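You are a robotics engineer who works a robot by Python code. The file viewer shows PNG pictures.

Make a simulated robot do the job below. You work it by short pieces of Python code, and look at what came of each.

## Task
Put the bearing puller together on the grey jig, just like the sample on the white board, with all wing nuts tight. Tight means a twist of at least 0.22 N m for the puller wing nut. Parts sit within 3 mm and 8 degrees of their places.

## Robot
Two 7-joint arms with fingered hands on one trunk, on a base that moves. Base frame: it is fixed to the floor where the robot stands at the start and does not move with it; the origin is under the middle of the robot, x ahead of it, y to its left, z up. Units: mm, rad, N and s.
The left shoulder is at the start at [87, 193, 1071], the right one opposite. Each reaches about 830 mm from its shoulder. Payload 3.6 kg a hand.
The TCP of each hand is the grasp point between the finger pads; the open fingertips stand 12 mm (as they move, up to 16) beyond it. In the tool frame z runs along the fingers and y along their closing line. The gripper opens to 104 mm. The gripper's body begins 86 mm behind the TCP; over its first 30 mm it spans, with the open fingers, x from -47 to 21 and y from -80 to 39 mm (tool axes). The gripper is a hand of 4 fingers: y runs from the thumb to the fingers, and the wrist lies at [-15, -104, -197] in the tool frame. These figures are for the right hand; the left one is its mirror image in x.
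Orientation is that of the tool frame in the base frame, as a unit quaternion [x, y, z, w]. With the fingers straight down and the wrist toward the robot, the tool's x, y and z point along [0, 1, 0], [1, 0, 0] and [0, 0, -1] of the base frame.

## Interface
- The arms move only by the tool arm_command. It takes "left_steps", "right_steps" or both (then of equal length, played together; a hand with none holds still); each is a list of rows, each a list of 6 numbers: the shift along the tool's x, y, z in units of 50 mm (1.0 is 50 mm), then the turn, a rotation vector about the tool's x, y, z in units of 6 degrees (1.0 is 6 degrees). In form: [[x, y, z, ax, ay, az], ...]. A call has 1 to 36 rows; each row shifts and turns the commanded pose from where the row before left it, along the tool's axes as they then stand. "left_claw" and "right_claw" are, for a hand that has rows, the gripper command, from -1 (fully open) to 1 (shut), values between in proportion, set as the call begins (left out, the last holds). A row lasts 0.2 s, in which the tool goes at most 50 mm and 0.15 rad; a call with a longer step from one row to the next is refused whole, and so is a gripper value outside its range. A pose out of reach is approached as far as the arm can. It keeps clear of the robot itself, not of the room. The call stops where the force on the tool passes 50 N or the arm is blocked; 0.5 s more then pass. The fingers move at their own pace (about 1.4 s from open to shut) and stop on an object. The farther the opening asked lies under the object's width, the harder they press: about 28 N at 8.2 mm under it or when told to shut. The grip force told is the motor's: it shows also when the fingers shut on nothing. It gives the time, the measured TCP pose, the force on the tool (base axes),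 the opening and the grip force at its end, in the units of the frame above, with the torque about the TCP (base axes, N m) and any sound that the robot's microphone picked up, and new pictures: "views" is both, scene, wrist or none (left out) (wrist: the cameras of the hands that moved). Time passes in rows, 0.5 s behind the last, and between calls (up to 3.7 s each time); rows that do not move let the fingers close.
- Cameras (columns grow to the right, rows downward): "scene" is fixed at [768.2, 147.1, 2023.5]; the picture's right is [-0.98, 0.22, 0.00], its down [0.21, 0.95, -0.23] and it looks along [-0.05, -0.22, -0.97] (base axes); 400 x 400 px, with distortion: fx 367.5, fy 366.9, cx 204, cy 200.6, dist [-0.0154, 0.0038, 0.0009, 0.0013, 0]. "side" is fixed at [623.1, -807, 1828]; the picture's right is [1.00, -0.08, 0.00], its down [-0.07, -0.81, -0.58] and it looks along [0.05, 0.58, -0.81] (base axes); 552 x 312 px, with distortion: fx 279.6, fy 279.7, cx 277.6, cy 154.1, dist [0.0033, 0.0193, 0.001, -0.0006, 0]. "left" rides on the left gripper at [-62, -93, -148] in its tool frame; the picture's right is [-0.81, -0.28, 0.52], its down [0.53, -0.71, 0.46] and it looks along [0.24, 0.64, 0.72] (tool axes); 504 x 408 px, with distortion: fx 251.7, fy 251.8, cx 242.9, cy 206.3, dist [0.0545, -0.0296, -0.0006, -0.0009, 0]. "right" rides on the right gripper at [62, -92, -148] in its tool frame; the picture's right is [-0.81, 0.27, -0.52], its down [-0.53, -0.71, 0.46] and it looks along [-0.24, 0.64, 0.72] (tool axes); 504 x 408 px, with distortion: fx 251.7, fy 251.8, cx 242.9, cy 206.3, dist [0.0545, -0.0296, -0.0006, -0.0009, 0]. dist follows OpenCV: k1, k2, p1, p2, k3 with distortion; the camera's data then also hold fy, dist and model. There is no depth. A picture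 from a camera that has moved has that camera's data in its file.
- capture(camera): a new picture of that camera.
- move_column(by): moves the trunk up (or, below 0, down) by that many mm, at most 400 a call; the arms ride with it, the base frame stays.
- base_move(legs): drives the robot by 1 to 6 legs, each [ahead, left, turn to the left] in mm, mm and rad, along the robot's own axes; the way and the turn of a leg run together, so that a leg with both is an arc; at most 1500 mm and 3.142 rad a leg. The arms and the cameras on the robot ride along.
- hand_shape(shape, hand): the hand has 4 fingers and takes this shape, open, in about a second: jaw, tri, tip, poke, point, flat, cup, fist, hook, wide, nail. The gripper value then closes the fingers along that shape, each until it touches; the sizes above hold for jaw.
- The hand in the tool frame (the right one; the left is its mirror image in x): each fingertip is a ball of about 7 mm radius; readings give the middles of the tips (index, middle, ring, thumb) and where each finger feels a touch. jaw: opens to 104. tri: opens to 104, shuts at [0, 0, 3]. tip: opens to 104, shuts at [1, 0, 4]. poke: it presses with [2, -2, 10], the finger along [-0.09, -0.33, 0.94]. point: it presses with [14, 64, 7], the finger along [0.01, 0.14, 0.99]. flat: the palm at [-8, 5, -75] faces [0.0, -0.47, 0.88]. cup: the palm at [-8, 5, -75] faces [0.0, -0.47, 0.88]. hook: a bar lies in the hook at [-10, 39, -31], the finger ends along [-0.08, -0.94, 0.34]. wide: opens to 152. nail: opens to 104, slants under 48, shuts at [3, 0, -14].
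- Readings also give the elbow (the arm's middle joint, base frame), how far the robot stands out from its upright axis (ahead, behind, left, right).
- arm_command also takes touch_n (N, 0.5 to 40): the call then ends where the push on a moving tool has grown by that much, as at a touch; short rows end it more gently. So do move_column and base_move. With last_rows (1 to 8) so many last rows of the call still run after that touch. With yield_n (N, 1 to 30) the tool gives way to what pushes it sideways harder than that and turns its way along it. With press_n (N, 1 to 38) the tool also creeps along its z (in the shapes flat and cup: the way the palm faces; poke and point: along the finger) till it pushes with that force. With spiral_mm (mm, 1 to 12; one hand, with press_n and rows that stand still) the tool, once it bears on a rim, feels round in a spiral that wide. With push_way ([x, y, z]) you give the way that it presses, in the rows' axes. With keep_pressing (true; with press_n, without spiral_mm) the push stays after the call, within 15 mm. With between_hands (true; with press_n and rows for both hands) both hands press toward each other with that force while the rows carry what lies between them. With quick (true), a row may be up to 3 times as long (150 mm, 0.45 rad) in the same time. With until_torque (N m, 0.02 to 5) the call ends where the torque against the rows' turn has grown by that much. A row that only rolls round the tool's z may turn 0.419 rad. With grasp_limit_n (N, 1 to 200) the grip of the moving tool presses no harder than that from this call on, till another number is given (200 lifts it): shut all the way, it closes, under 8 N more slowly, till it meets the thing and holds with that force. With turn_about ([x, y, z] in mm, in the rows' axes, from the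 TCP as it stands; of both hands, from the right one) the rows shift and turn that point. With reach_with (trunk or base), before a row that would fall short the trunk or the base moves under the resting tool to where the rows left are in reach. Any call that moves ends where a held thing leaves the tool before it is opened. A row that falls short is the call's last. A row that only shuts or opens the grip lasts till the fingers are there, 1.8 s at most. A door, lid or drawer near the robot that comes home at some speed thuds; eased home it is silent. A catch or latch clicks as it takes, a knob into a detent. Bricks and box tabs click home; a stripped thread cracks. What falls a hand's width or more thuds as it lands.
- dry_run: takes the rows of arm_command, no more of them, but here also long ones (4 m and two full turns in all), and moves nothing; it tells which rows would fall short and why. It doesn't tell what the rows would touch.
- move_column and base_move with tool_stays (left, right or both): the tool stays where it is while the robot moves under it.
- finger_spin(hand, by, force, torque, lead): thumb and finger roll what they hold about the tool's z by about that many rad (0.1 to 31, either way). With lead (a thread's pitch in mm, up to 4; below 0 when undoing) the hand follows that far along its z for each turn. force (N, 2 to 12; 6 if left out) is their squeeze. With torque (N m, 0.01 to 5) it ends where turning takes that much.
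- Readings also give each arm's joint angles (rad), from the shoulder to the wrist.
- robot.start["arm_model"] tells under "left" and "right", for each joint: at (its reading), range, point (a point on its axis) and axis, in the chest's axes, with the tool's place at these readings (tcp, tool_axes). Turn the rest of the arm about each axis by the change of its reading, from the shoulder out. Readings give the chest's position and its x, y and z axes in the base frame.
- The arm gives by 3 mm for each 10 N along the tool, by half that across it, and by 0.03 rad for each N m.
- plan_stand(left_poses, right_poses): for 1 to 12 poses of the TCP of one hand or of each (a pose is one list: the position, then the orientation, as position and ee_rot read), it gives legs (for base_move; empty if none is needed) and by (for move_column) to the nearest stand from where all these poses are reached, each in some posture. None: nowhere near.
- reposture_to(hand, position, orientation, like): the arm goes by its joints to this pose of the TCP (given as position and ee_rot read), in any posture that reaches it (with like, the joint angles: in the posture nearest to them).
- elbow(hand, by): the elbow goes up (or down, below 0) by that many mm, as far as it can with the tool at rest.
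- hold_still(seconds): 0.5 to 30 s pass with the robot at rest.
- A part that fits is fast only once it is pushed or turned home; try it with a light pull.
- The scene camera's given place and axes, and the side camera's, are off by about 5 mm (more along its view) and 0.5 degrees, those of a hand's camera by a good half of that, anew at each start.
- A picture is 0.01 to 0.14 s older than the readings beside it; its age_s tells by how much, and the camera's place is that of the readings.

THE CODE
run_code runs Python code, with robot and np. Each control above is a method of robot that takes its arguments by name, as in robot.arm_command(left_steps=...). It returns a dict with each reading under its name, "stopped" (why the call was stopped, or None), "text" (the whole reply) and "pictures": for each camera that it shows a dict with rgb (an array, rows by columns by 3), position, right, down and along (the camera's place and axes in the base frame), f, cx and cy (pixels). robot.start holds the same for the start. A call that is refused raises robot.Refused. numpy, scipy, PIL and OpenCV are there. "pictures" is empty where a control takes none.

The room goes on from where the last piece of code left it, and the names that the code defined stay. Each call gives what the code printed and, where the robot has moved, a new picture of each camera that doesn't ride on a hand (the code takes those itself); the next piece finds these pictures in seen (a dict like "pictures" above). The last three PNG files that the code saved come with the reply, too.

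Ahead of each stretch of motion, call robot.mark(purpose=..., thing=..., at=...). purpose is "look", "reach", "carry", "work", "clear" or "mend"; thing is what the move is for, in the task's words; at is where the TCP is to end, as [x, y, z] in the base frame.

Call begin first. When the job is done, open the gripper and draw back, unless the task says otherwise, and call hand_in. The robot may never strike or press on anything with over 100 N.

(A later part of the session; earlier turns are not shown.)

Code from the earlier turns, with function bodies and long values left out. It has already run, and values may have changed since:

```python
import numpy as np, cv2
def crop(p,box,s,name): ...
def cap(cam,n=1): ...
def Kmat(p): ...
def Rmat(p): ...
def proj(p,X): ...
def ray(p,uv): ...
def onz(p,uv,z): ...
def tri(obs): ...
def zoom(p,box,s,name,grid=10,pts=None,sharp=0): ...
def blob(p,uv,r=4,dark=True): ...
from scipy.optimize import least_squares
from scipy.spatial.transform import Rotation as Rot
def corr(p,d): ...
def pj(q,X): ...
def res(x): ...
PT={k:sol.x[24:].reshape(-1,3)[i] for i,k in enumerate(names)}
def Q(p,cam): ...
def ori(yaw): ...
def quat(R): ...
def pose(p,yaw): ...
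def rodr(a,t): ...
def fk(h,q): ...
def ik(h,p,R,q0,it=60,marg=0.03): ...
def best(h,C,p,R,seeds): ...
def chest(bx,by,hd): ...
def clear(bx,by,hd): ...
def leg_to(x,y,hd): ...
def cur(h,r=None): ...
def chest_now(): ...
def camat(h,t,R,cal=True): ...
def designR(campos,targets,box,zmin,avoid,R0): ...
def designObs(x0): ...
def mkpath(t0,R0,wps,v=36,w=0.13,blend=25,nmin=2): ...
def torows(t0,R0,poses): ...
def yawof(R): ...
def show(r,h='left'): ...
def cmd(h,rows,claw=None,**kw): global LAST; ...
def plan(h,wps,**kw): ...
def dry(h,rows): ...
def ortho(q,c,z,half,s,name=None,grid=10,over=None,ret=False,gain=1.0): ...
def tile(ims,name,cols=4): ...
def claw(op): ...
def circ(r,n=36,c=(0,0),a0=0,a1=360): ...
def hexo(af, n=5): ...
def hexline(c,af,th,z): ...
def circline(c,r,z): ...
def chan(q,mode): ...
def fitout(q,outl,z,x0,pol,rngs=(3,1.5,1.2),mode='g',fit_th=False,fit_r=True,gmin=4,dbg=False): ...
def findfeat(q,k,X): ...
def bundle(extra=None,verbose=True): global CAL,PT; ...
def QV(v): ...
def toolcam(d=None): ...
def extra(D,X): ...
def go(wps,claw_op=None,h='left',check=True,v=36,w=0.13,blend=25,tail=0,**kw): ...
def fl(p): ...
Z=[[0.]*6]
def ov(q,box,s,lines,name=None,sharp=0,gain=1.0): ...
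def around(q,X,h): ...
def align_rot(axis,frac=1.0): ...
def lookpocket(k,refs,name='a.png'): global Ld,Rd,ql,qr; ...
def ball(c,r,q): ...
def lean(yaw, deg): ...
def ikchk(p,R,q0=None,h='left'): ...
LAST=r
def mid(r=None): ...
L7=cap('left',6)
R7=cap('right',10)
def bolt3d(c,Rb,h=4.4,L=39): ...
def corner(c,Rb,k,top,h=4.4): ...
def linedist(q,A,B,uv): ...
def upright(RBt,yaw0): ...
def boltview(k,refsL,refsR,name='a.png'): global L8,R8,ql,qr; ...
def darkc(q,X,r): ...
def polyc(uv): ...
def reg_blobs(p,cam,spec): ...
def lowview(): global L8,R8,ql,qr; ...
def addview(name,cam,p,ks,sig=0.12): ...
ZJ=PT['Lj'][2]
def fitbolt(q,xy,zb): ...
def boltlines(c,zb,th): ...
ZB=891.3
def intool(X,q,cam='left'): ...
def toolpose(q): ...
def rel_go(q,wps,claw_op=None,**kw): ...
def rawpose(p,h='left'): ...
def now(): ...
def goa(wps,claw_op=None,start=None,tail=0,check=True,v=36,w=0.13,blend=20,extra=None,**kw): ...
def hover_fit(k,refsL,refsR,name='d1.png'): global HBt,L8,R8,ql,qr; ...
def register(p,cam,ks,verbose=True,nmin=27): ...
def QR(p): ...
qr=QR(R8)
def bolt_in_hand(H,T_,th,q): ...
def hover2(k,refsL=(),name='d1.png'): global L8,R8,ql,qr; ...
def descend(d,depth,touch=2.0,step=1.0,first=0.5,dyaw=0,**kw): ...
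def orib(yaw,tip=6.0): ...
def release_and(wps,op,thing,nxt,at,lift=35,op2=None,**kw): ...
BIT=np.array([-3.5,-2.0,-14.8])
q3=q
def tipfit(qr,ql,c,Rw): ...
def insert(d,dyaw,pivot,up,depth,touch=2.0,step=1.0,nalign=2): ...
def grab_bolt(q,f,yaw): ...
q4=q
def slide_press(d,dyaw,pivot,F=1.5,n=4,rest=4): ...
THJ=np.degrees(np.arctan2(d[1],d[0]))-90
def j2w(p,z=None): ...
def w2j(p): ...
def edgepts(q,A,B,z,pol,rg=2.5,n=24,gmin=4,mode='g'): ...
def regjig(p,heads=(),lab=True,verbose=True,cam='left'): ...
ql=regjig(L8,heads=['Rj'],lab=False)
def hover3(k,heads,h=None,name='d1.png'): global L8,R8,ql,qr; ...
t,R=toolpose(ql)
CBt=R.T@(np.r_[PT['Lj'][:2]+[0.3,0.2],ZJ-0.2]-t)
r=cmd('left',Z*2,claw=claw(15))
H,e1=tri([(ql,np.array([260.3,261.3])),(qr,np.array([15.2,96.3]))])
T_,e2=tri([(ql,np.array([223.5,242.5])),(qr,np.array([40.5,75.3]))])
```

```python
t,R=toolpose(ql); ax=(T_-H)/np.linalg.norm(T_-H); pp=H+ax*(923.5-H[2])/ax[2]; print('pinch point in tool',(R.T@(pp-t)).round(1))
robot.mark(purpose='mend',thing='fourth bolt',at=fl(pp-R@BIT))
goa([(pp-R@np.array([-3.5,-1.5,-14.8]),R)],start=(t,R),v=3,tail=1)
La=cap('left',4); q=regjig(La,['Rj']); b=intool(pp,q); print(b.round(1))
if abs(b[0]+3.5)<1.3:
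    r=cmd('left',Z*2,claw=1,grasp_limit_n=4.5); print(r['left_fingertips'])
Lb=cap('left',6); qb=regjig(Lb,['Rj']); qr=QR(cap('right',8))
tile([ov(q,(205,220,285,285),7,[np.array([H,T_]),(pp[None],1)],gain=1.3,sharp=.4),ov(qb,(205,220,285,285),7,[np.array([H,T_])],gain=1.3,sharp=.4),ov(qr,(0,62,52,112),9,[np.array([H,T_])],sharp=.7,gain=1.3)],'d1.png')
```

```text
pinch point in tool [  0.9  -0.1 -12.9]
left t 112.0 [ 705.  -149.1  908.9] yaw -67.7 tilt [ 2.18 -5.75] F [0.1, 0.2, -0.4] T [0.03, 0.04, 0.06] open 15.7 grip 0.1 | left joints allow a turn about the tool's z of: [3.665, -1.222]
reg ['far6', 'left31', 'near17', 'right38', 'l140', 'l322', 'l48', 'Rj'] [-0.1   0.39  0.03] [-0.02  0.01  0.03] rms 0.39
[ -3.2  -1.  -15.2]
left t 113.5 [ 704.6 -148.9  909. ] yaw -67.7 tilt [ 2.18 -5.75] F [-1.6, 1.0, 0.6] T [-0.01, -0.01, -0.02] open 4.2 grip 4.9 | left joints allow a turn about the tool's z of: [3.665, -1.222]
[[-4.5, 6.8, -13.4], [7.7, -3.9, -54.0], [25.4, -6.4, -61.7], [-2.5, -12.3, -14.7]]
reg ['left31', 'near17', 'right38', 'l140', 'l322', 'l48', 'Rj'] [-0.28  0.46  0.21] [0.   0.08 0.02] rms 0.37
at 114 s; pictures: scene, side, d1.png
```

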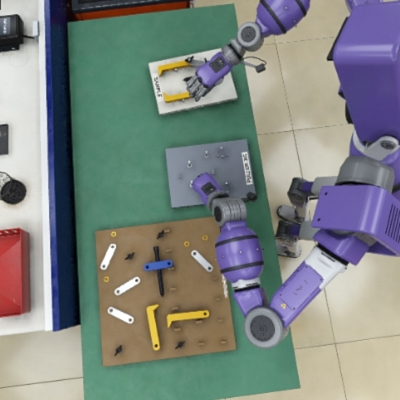

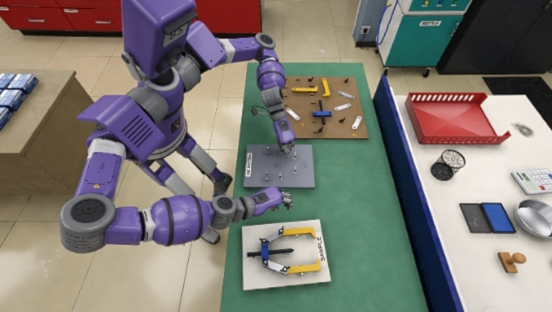

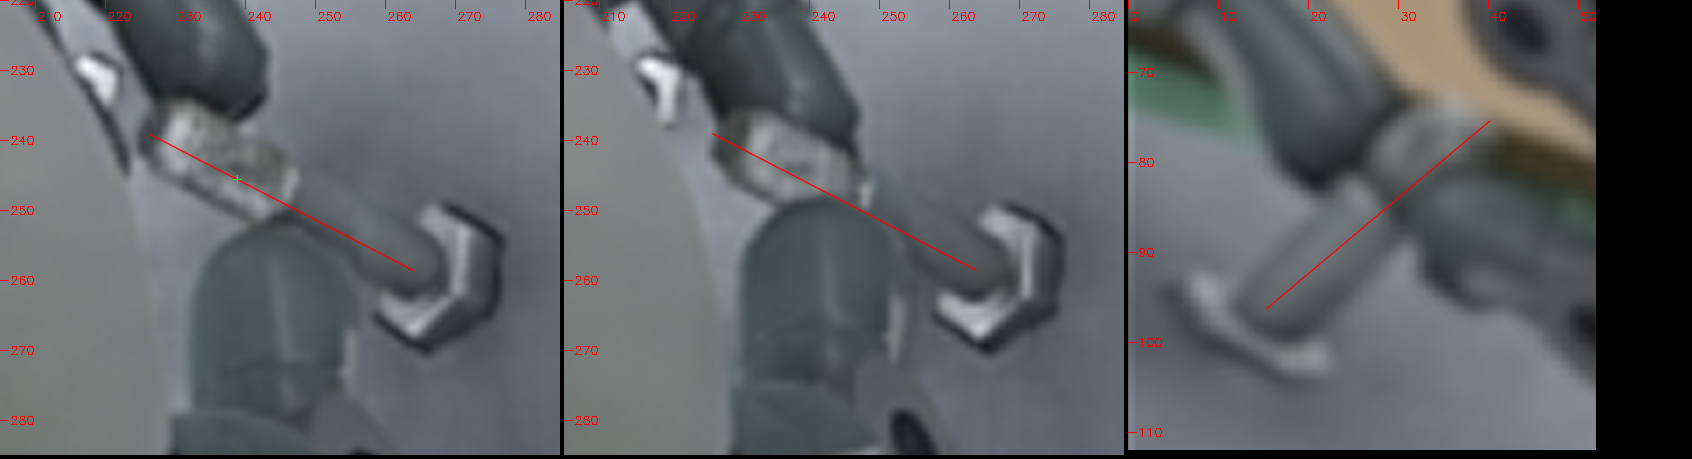

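```python
H,e1=tri([(qb,np.array([264.6,259.6])),(qr,np.array([14.3,97.8]))]); T_,e2=tri([(qb,np.array([228.0,241.2])),(qr,np.array([36.8,74.3]))])
print(H.round(1),e1,T_.round(1),e2,'rel',(H-PT['Lj']).round(1),'axis',(T_-H).round(1),np.linalg.norm(T_-H))
tile([ov(qb,(220,230,282,275),11,[(hexline(PT['Lj'],14,THJ,ZJ),1)],gain=1.3,sharp=.4),ov(qr,(0,65,48,110),11,[(hexline(PT['Lj'],14,THJ,ZJ),1)],sharp=.7,gain=1.3)],'d2.png')
```

```text
[ 693.3 -146.9  899. ] [array([0.4 , 0.11]), array([ 0.36, -0.03])] [ 702.  -146.9  933. ] [array([0.48, 0.15]), array([ 0.36, -0.07])] rel [1.  0.7 1.6] axis [ 8.8 -0.1 34. ] 35.12668938771331
at 114 s; pictures: d2.png
```

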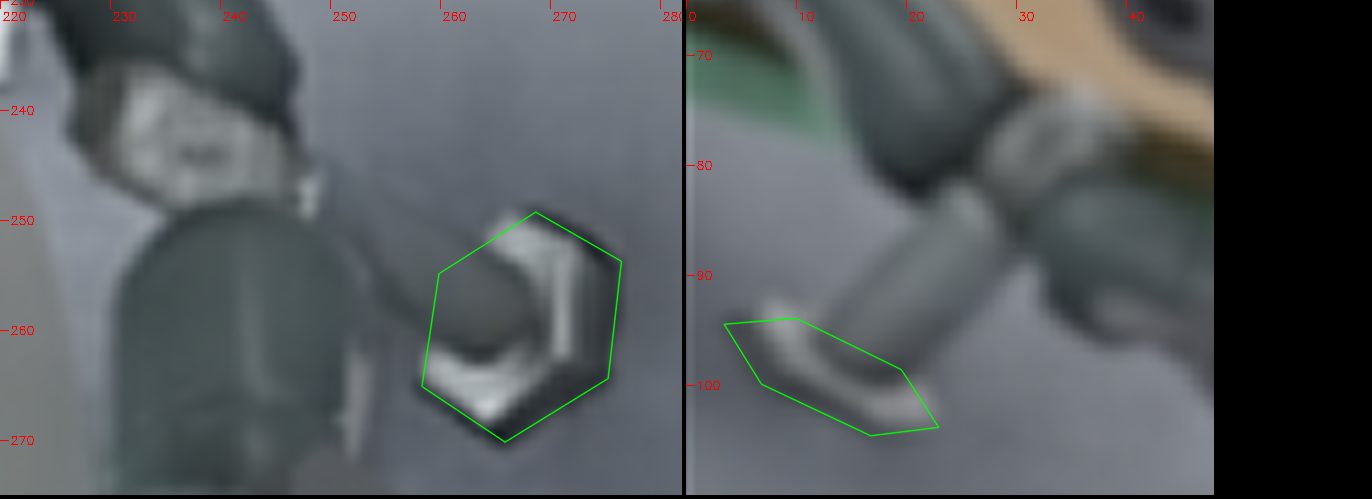

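```python
t,R=now(); poses=[(t+np.array([-7.3,-0.6,-1.2])*s,R) for s in (0.15,0.35,0.55,0.75,0.9,1.0)]
r=cmd('left',torows(t,R,poses)+Z,touch_n=4); print(r['left_fingertips'])
hover3('Lj',['Rj'],h=-4.4)
```

```text
left t 115.2 [ 696.8 -151.1  907.2] yaw -67.7 tilt [ 2.18 -5.75] F [0.3, 0.7, 0.9] T [0.0, 0.0, -0.02] open 3.4 grip 2.8 | left joints allow a turn about the tool's z of: [3.84, -1.222]
[[-3.6, 6.2, -12.6], [8.4, -4.0, -54.5], [24.6, -6.2, -62.8], [-1.6, -10.5, -15.1]]
reg ['left34', 'near23', 'right38', 'l140', 'l26', 'l334', 'l48', 'Rj'] [ 0.04  0.63 -0.02] [-0.03  0.04 -0.02] rms 0.33
h -4.4 rel [ 0.3  -0.18] hex 0.1 22
at 115 s; pictures: scene, side, d1.png
```

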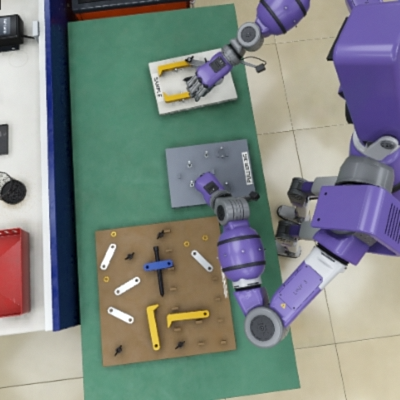

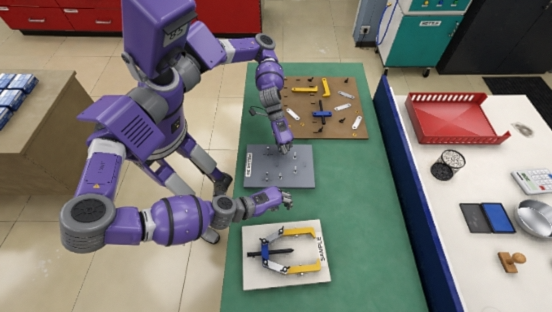

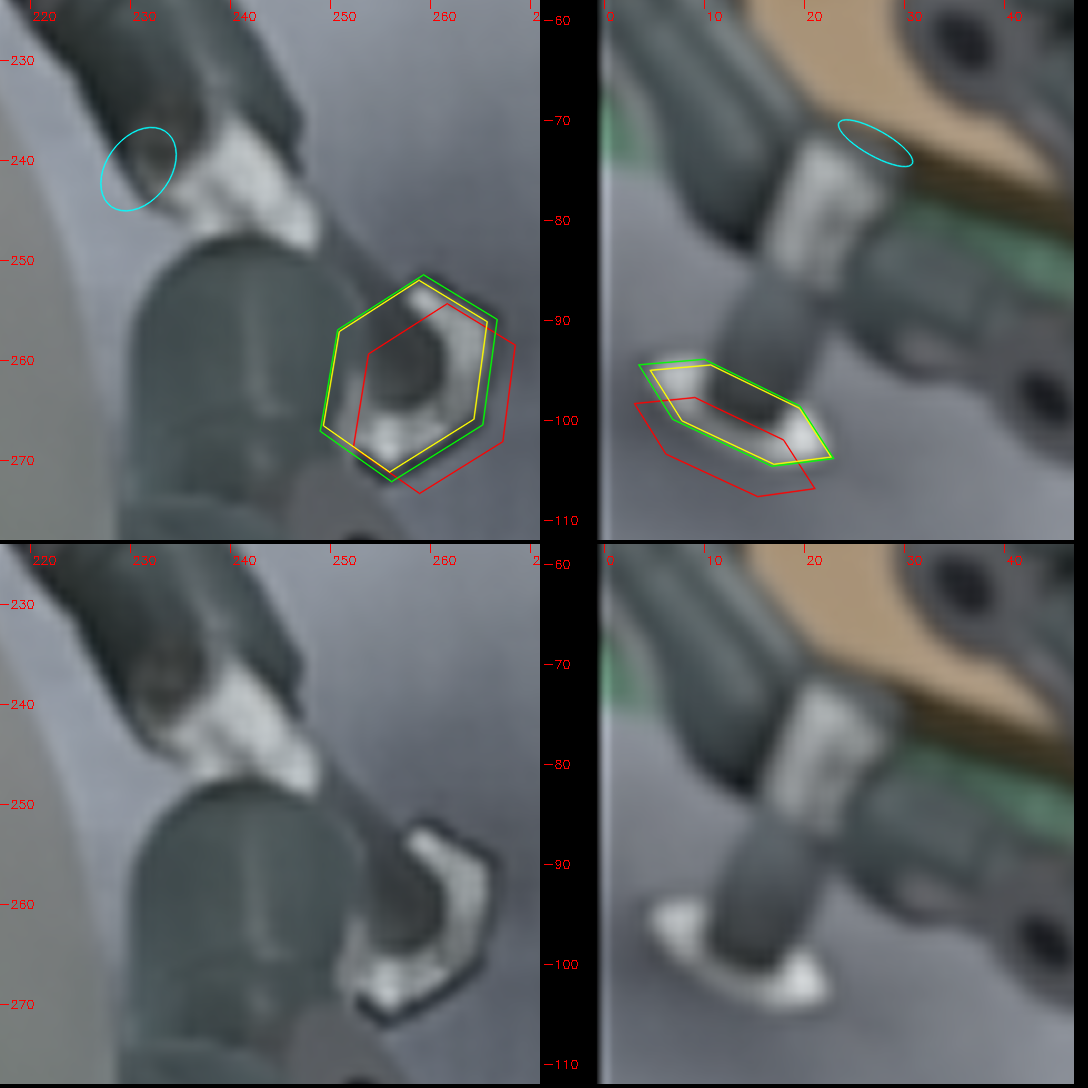

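```python
def onx(q,uv,t,R,x):
    d=R.T@ray(q,uv)[0]; o=R.T@(q['position']-t); return o+d*(x-o[0])/d[0]
t,R=rawpose(L7); q=QR(R7)
for nm,uv,x in [('idx DIP',(143.3,149.3),-11),('idx PIP',(162.5,143.5),-11),('thumb IP',(98.3,120),-11),('mid DIP',(130.5,123),2),('ring DIP?',(122,110),19),('mid link low',(140,138),9),('mid tip',(128.5,98),9)]: print(nm,onx(q,uv,t,R,x).round(0))
def tl(P_,t,R): return t+np.array(P_,float)@R.T
ls=[tl([[x,y,z] for y in (-20,60)],t,R) for x in (27,) for z in (-20,-30,-40,-50)]+[(tl([[27,y,-20],[27,y,-60]],t,R),3) for y in (0,20,40)]
ov(q,(100,80,185,165),11,ls,'d1.png',sharp=.6,gain=1.6)
```

```text
idx DIP [-11.  22. -16.]
idx PIP [-11.  40. -35.]
thumb IP [-11. -34. -22.]
mid DIP [  2.  -1. -37.]
ring DIP? [ 19. -11. -46.]
mid link low [  9.  19. -26.]
mid tip [  9. -13. -62.]
at 115 s; pictures: d1.png
```

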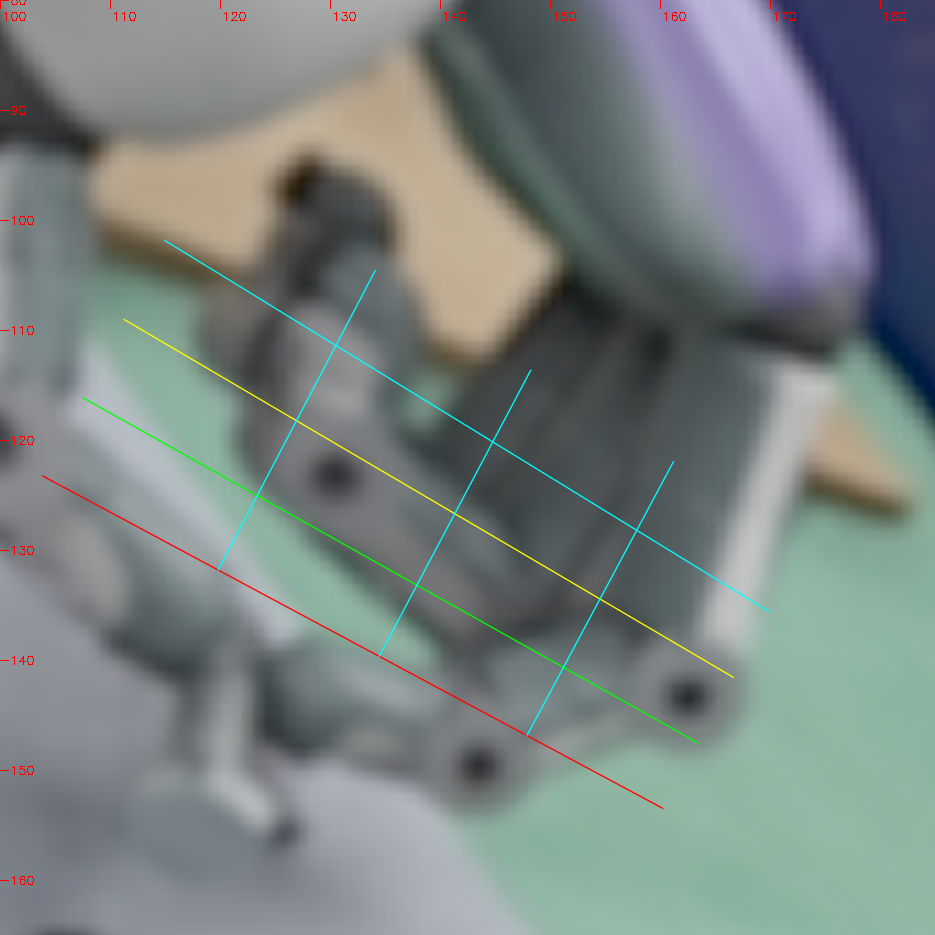

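```python
def strapout(w=21.0,holes=True,half=None):
    Pp=[];N=[]
    for sx in (-1,1):
        if half and sx!=half: continue
        p,n=circ(w/2,13,(32*sx,0),-80+90*(1-sx),80+90*(1-sx)); Pp+=list(p); N+=list(n)
        if holes: p,n=circ(4.5,14,(32*sx,0)); Pp+=list(p); N+=list(-n)
        for sy in (-1,1):
            for x in np.arange(2 if not half else 10,32,2.5): Pp.append([x*sx,sy*w/2]); N.append([0,sy])
    return np.array(Pp,float),np.array(N,float)
def straplines(xy,th,z,w=21):
    Rz=rodr([0,0,1],np.radians(th))[:2,:2]; a=np.linspace(-np.pi/2,np.pi/2,15); o=np.r_[np.c_[32+w/2*np.cos(a),w/2*np.sin(a)],np.c_[-32-w/2*np.cos(a),-w/2*np.sin(a)]]; o=np.r_[o,o[:1]]
    return [(np.c_[o@Rz.T+xy,np.full(len(o),z)],0)]+[(circline(xy+Rz@[s*32,0],4.4,z),0) for s in (-1,1)]
SC={k:((PT[k+'a']+PT[k+'b'])[:2]/2,np.degrees(np.arctan2(*(PT[k+'b']-PT[k+'a'])[1::-1]))) for k in ['S1','S2','S3','S4']}; print(SC)
ZS=894.2
print(fitout(q4,strapout(holes=False),ZS,(*SC['S4'][0],SC['S4'][1]),-1,rngs=(3,1.5,1.2),mode='b',fit_th=True),fitout(q3,strapout(holes=False),ZS,(*SC['S1'][0],SC['S1'][1]),-1,rngs=(3,1.5,1.2),mode='b',fit_th=True))
print(findfeat(q4,'S4b',PT['S4b']))
SM=np.array([-2.6,-0.8,-6.6])   # between the nails, at their lower edge
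R=ori(SC['S1'][1]+90-360); tg=np.r_[SC['S1'][0],ZB]-R@SM
release_and([(tg+[0,0,52],R),(tg+[0,0,20],R)],20,'fourth bolt','first lower strap',tg,lift=40,op2=32,blend=16,tail=1)
La=cap('left',6); q=Q(La,'left'); f=fitout(q,strapout(),ZS,(*SC['S1'][0],SC['S1'][1]),-1,rngs=(3,1.5,1.2),mode='b',fit_th=True,fit_r=False); print(f,LAST['left_fingertips'])
ov(q,(150,150,380,350),5,straplines(f['xy'],f['th'],ZS),'d1.png'); qr=QR(cap('right',8))
ov(qr,(0,55,150,205),6,[np.array([[*PT[k][:2],ZJ],[*PT[k][:2],ZJ+35]]) for k in ['Lj','Lc','Rc','Rj']],'d2.png',sharp=.6)
```

```text
{'S1': (array([768.99311644,  62.39478754]), np.float64(122.96176929138474)), 'S2': (array([1005.76876879,   86.47403248]), np.float64(18.42074593263017)), 'S3': (array([1047.37263211,  -13.33491794]), np.float64(55.561068303883076)), 'S4': (array([1040.10934938,  165.02134108]), np.float64(142.87511858484132))}
{'xy': array([1039.42676296,  165.69193063]), 'th': np.float64(143.0165192667512), 'dr': np.float64(-0.7299335962551924), 'rms': 0.07038091702028199, 'n': 74} {'xy': array([768.10724998,  61.43545819]), 'th': np.float64(122.99023365857116), 'dr': np.float64(-0.5621268306173591), 'rms': 0.07731863591805589, 'n': 73}
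{'xy': array([1013.55375315,  184.87719572]), 'th': np.float64(0.0), 'dr': np.float64(0.1745939883526844), 'rms': 0.14976932017419126, 'n': 36}
left t 116.5 [ 696.7 -151.3  906.9] yaw -67.7 tilt [ 2.18 -5.75] F [0.2, 0.3, -0.8] T [0.0, 0.02, -0.01] open 19.8 grip 0.0 | left joints allow a turn about the tool's z of: [3.84, -1.222]
left t 119.7 [770.   59.7 904.6] yaw -146.8 tilt [-0.05  0.16] F [-0.9, 0.1, -0.7] T [0.0, 0.02, -0.02] open 31.0 grip 0.0 | left joints allow a turn about the tool's z of: [1.745, -1.396]
{'xy': array([768.6295669 ,  61.17732936]), 'th': np.float64(123.13566825794074), 'dr': np.float64(0.0), 'rms': 0.12493757272522746, 'n': 59} [[-1.3, 23.0, -13.5], [8.8, -4.0, -47.0], [25.1, -6.8, -56.3], [-2.4, -24.2, -15.5]]
at 120 s; pictures: scene, side, d1.png, d2.png
```

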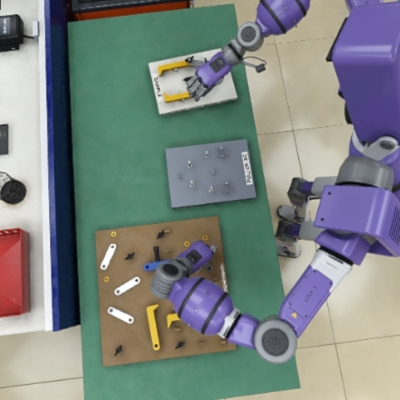

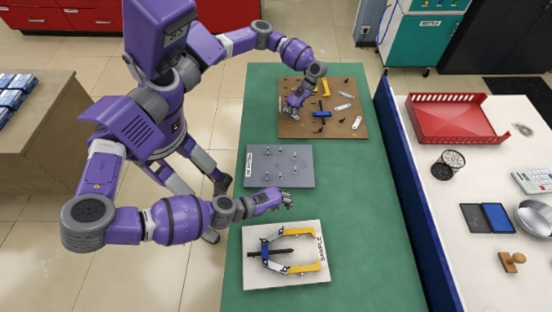

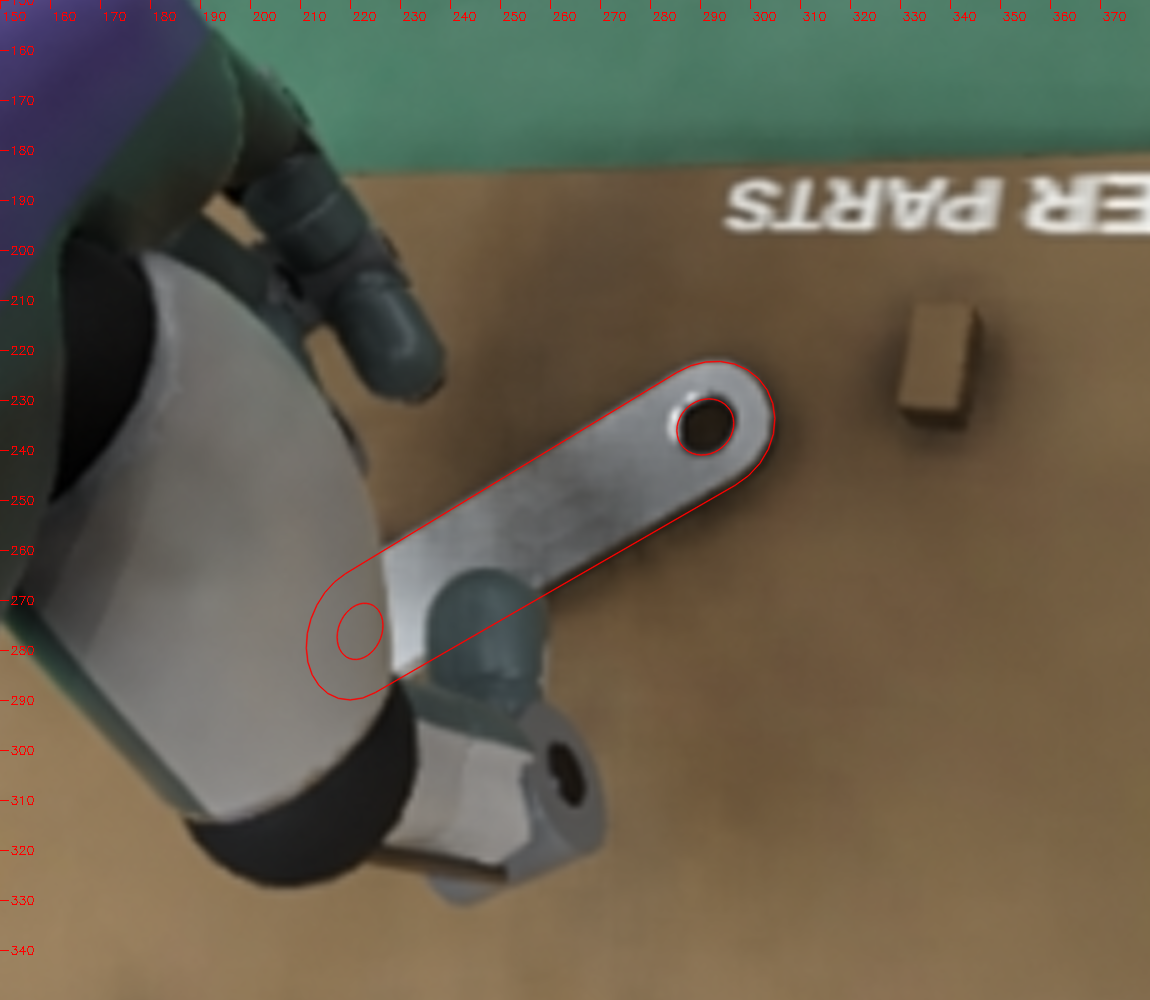

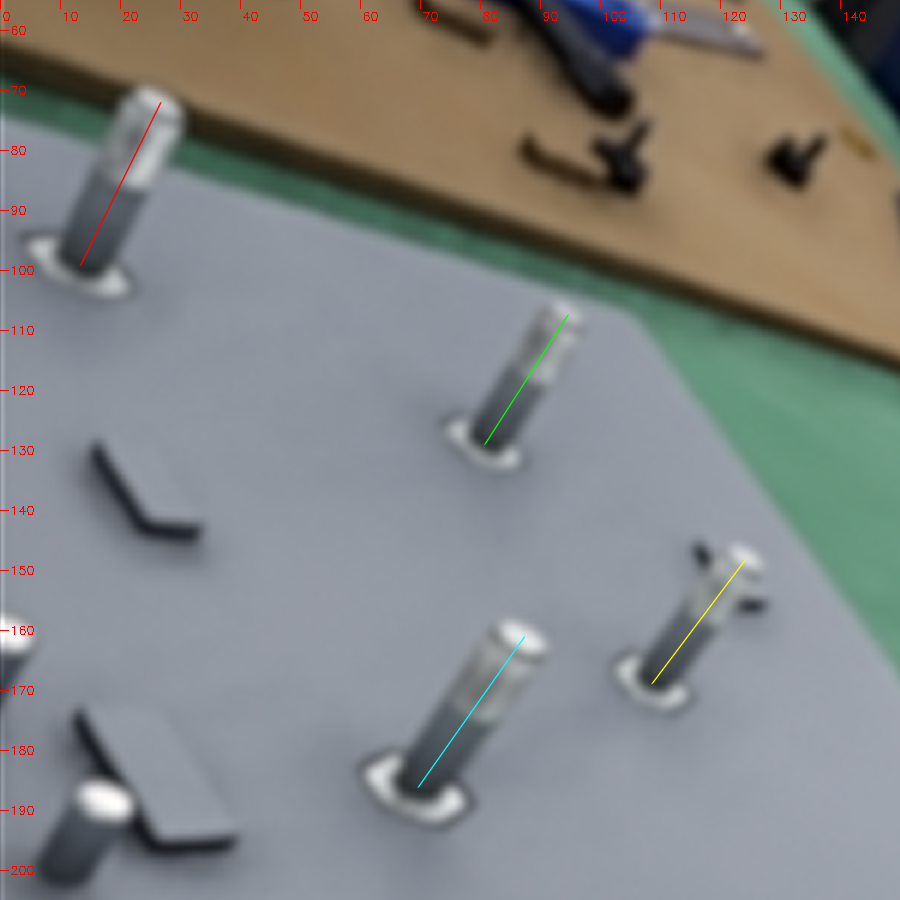

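```python
def fitstrap(q,xy,th,z,half=None,rngs=(3,1.5,1.2),gmin=4):
    return fitout(q,strapout(20,half=half),z,(*xy,th),-1,rngs=rngs,mode='b',fit_th=True,fit_r=False,gmin=gmin)
def nail_pick(q,xy,R,zs,off=SM,lim=6,press=3):
    t0,R0=toolpose(q); p1=np.r_[xy,zs+3]-R@off
    goa([(p1,R)],start=(t0,R0),v=8,extra=[(p1-[0,0,k],R) for k in (1.5,3,4.5,6)],touch_n=2.5)
    t,R1=now(); print('down',t.round(1),'nails over surface',round(t[2]+6.6-zs,1))
    r=cmd('left',Z*3,claw=1,grasp_limit_n=lim,press_n=press); print(r['left_fingertips']); return r
f=fitstrap(q,f['xy'],f['th'],ZS); print(f)
r=nail_pick(q,f['xy'],ori(f['th']+90),ZB,lim=8)
Lb=cap('left',6); qb=Q(Lb,'left'); g=fitstrap(qb,f['xy'],f['th'],ZS); print(g,intool([*g['xy'],ZS],qb))
ov(qb,(190,180,330,300),8,straplines(g['xy'],g['th'],ZS,20),'d1.png')
```

```text
{'xy': array([768.08927818,  60.9755069 ]), 'th': np.float64(122.85237028693994), 'dr': np.float64(0.0), 'rms': 0.17616384876164753, 'n': 64}
left t 122.0 [768.1  58.5 883. ] yaw -147.2 tilt [0.05 0.1 ] F [0.7, 0.8, 2.1] T [-0.02, 0.03, -0.02] open 31.0 grip 0.0 | left joints allow a turn about the tool's z of: [1.745, -1.396] / stopped in row 8 (left hand): the force on the tool changed by as much as was asked; the commanded pose now lies on the row's line, as far along as the tool got
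down [768.3  59.5 884.6] nails over surface -0.1
left t 123.9 [768.3  58.7 883.4] yaw -147.2 tilt [0.11 0.2 ] F [-0.4, 0.9, 6.7] T [0.02, 0.0, 0.01] open 14.5 grip 7.9 | left joints allow a turn about the tool's z of: [1.745, -1.396]
[[-2.9, 13.6, -12.7], [8.6, -4.2, -53.5], [24.3, -6.9, -61.6], [-2.5, -17.0, -15.3]]
{'xy': array([767.17580891,  62.15024927]), 'th': np.float64(124.04194454477985), 'dr': np.float64(0.0), 'rms': 0.19182262211617113, 'n': 57} [-2.89992922 -0.14238356 -9.19433957]
at 124 s; pictures: scene, side, d1.png
```

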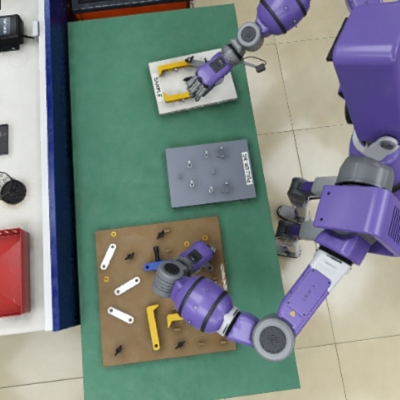

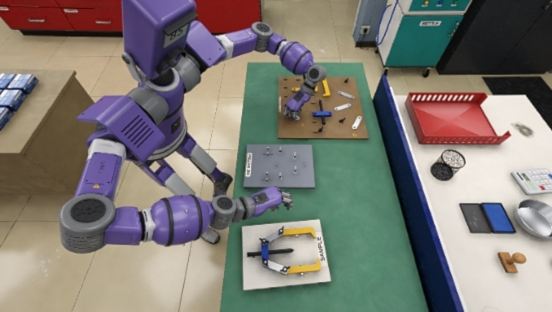

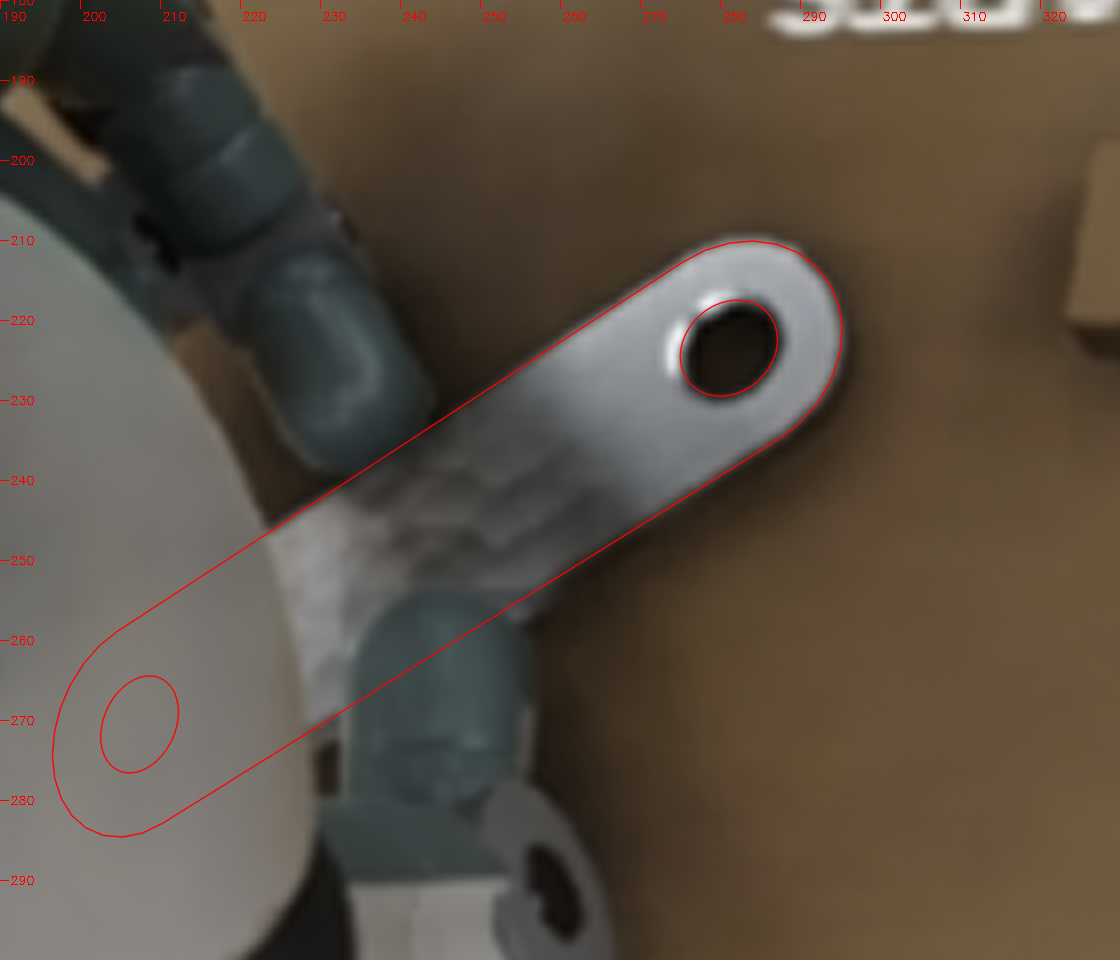

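```python
ZT=ZJ+34.9   # bolt tips
def pair(a,b):
    A,B_=PT[a][:2],PT[b][:2]; return (A+B_)/2,np.degrees(np.arctan2(*(B_-A)[::-1]))
CL,AL=pair('Lj','Lc'); CR,AR=pair('Rj','Rc'); print(CL,AL,CR,AR)
t,R=now(); STt=np.array([-2.9,-0.6,-9.4]); Rp=ori(AL-90-1.0); tg=np.r_[CL,ZT+3+8]-Rp@STt
robot.mark(purpose='carry',thing='first lower strap',at=fl(tg-[0,0,33]))
goa([(t+[0,0,16],R),(t+[0,-15,75],R),(tg+[0,0,22],Rp),(tg,Rp)],v=30,blend=14,tail=1); print(LAST['left_fingertips'])
def strapview(C,A,heads,name='d1.png',zoff=0):
    global L8,R8,ql,qr
    L8=cap('left',8); R8=cap('right',10); ql=regjig(L8,heads); qr=QR(R8); t,R=toolpose(ql); c=t+R@STt+[0,0,zoff]
    f=fitstrap(ql,c[:2],A,c[2],half=-1); print('z',round(c[2]-3-ZT,1),f)
    if f is None: f=dict(xy=c[:2],th=A)
    Rz=rodr([0,0,1],np.radians(A))[:2,:2]
    tips=[(circline(C+Rz@[s*32,0],2.9,ZT),1) for s in (-1,1)]; ls=straplines(f['xy'],f['th'],c[2],20)+tips
    u=pj(qr,np.r_[C,ZT])[0]; bx=(int(max(u[0]-62,0)),int(u[1]-48),int(max(u[0]-62,0))+124,int(u[1]+48))
    tile([ov(ql,(205,195,325,285),7,ls,gain=1.2,sharp=.3),ov(qr,bx,6.6,ls,sharp=.7,gain=1.3),ov(ql,(205,195,325,285),7,[],gain=1.2,sharp=.3),ov(qr,bx,6.6,[],sharp=.7,gain=1.3)],name,cols=2)
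    d=rodr([0,0,1],np.radians(f['th']))[:2,:2]
    print('near hole rel',(f['xy']+d@[-32,0]-C-Rz@[-32,0]).round(2),'far hole rel',(f['xy']+d@[32,0]-C-Rz@[32,0]).round(2),'dth',round(f['th']-A,2)); return f,c
f,c=strapview(CL,AL,['Rj']); zoom(L8,(0,0,504,408),2,'d2.png',grid=50)
```

```text
[ 719.83034884 -163.80196187] -30.45064761049072 [ 710.93641116 -256.3896533 ] 19.48147642649154
left t 126.8 [ 722.9 -166.7  930. ] yaw -121.8 tilt [ 0.11 -0.03] F [0.2, -0.6, 0.2] T [-0.01, 0.03, 0.01] open 13.1 grip 8.0 | left joints allow a turn about the tool's z of: [2.618, -3.142]
[[-3.3, 13.9, -13.2], [7.6, -3.1, -58.1], [24.5, -5.5, -65.1], [-2.7, -17.2, -13.9]]
reg ['far32', 'left37', 'near40', 'right22', 'l140', 'l28', 'l340', 'l48'] [ 0.35  1.15 -0.48] [-0.15  0.04  0.08] rms 0.33
z 6.1 {'xy': array([ 726.2692052 , -161.82811075]), 'th': np.float64(-24.21488142338988), 'dr': np.float64(0.0), 'rms': 0.4981828130752177, 'n': 14}
near hole rel [ 4.84 -1.12] far hole rel [8.04 5.07] dth 6.24
at 128 s; pictures: scene, side, d1.png, d2.png
```

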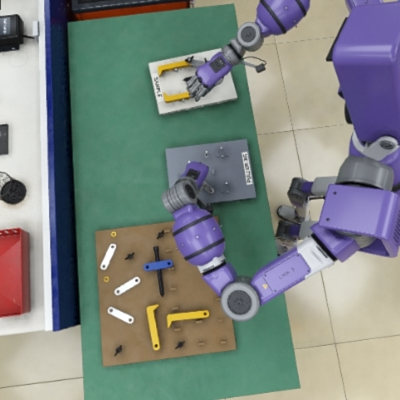

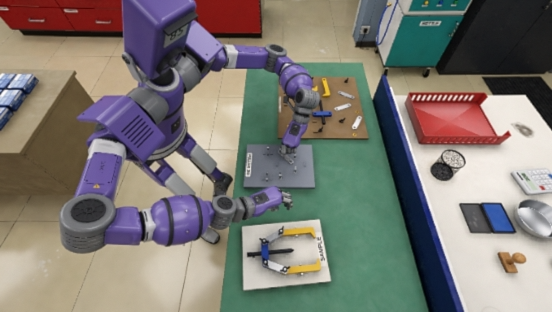

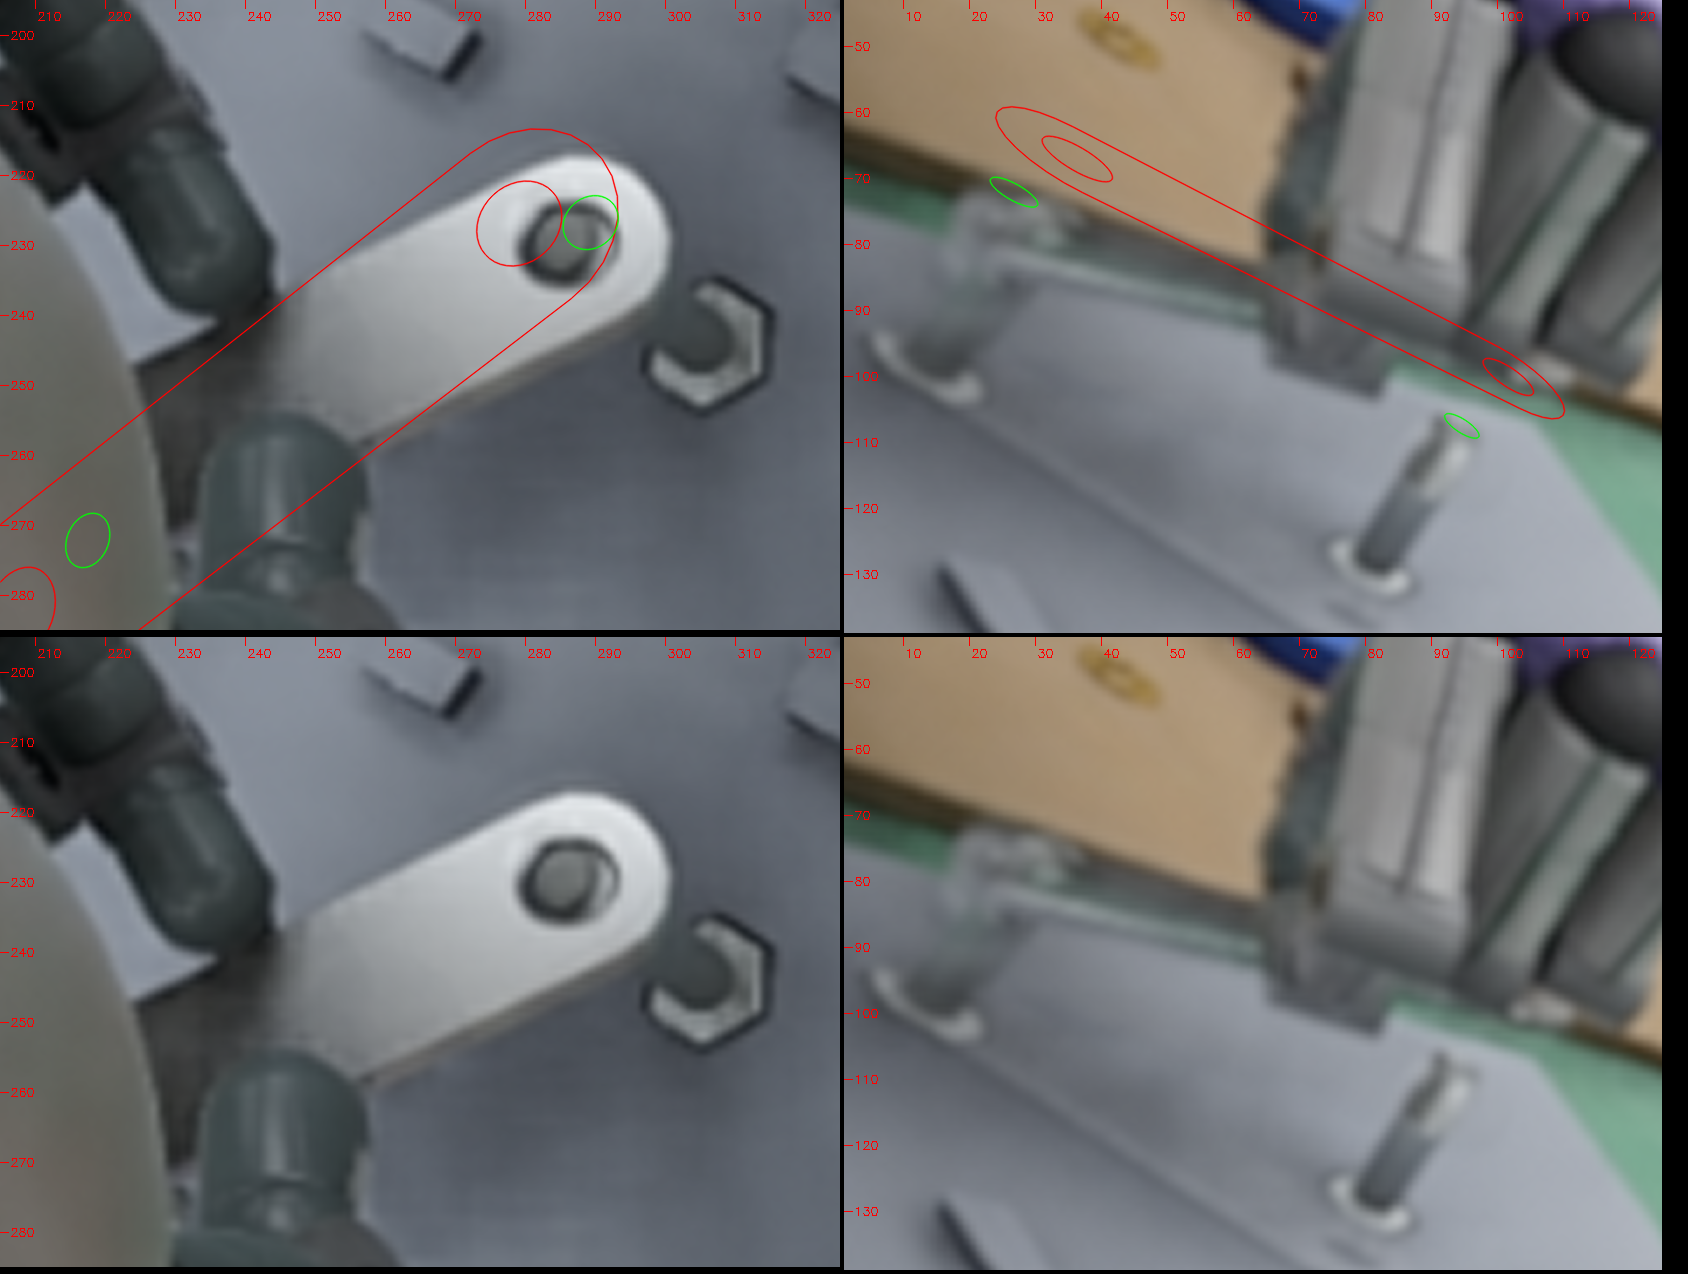

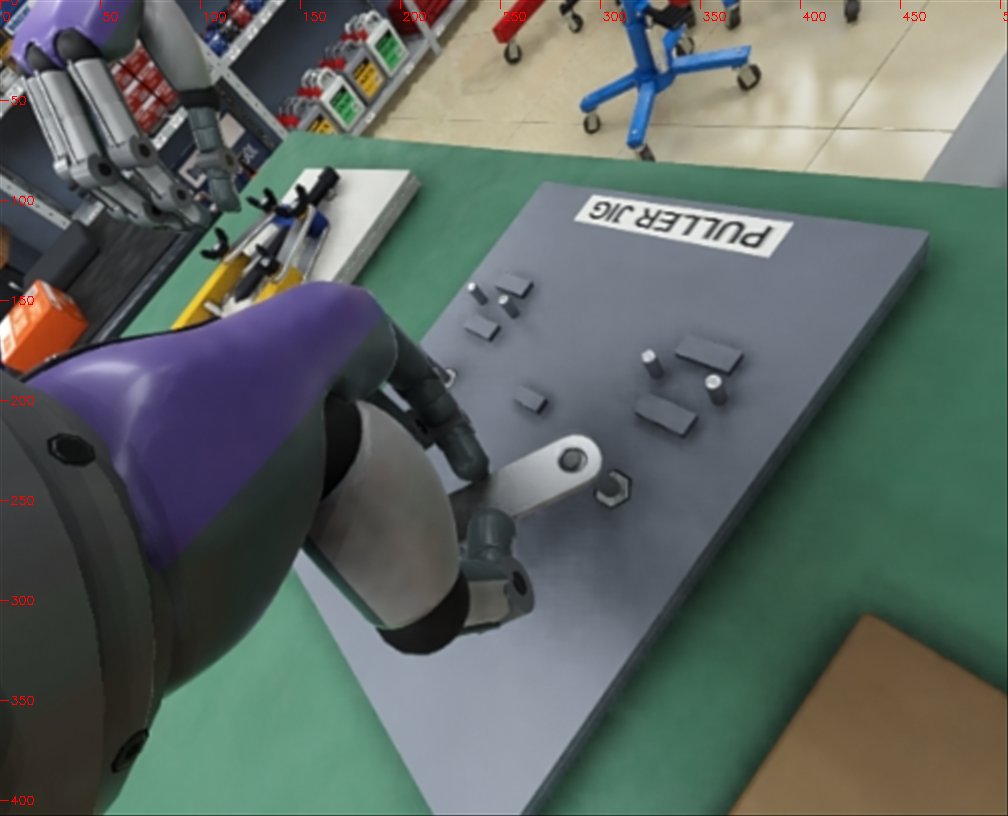

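```python
def Rypr(y,p,r): return Rot.from_euler('ZYX',[y,p,r],degrees=True).as_matrix()
def strap3d(c,Rs,w=20,th=3):
    a=np.linspace(-np.pi/2,np.pi/2,15); o=np.r_[np.c_[32+w/2*np.cos(a),w/2*np.sin(a)],np.c_[-32-w/2*np.cos(a),-w/2*np.sin(a)]]; o=np.r_[o,o[:1]]
    f=lambda X:X@Rs.T+c
    return [(f(np.c_[o,np.zeros(len(o))]),0),(f(np.c_[o,np.full(len(o),-th)]),2)]+[(f(circline((s*32,0),4.6,0)),0) for s in (-1,1)]
def fitS(obs,x0,prior=None):
    """obs: ('pt',q,model,uv,sig) or ('ln',q,A,B,uv,sig) or ('arc',q,centre,radius,uv,sig)"""
    def f(x):
        c=x[:3]; Rs=Rypr(*x[3:]); r=[]; W=lambda X:np.array(X,float)@Rs.T+c
        for o in obs:
            if o[0]=='pt': r+=list((pj(o[1],W(o[2]))[0]-o[3])/o[4])
            elif o[0]=='ln': r.append(linedist(o[1],W(o[2]),W(o[3]),o[4])/o[5])
            else:
                d=Rs.T@ray(o[1],o[4])[0]; oo=Rs.T@(o[1]['position']-c); P_=oo+d*(o[2][2]-oo[2])/d[2]; r.append((np.linalg.norm(P_[:2]-o[2][:2])-o[3])/o[5])
        if prior: r+=list(prior(c,Rs))
        return np.array(r)
    s=least_squares(f,x0,loss='soft_l1'); print('cost',round(s.cost,1),'x',s.x.round(1),'sd',np.sqrt(np.diag(np.linalg.inv(s.jac.T@s.jac))).round(1)); return s.x[:3],Rypr(*s.x[3:])
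t,R=toolpose(ql)
obs=[('pt',ql,(-32,0,0),(286.0,229.7),0.5)]+[('ln',ql,(-32,10,0),(32,10,0),u,0.4) for u in []]
obs+=[('ln',ql,(-32,-10,0),(32,-10,0),u,0.4) for u in [(224,245.7),(252,232.2),(278,219)]]
obs+=[('ln',ql,(-32,10,0),(32,10,0),u,0.5) for u in [(258,257.3),(275,248.8),(293,240)]]
obs+=[('arc',ql,np.array([-32,0,0]),10,u,0.3) for u in [(287,217.1),(296.5,220.8),(300.7,229.5),(299,235.5)]]
obs+=[('ln',qr,(-32,-10,-1.5),(32,-10,-1.5),u,0.5) for u in [(25,82),(45,85.8),(62,89.2)]]
pm=t+R@np.array([-3,-1.5,-9.0])
cs,Rs=fitS(obs,np.r_[t+R@STt,AL,-14,0],prior=lambda c,Rs:[(Rs.T@(pm-c))[1]/1.5,(Rs.T@(pm-c))[2]/1.5])
print('near',(cs+Rs@[-32,0,0]-np.r_[PT['Lj'][:2],ZT]).round(1),'far',(cs+Rs@[32,0,0]-np.r_[PT['Lc'][:2],ZT]).round(1),'centre in tool',(R.T@(cs-t)).round(1))
ls=strap3d(cs,Rs); tile([ov(ql,(205,195,325,285),7,ls,gain=1.2,sharp=.3),ov(qr,(0,55,124,135),7,ls,sharp=.7,gain=1.4)],'d1.png')
```

```text
cost 1.9 x [ 721.4 -163.   940.7  -24.6  -20.5   -4.6] sd [0.2 0.4 0.5 0.9 1.  1.9]
near [ 1.9 -2.9 -2.8] far [ 1.3  4.5 19.6] centre in tool [-4.5 -1.8 -8.7]
at 128 s; pictures: d1.png
```

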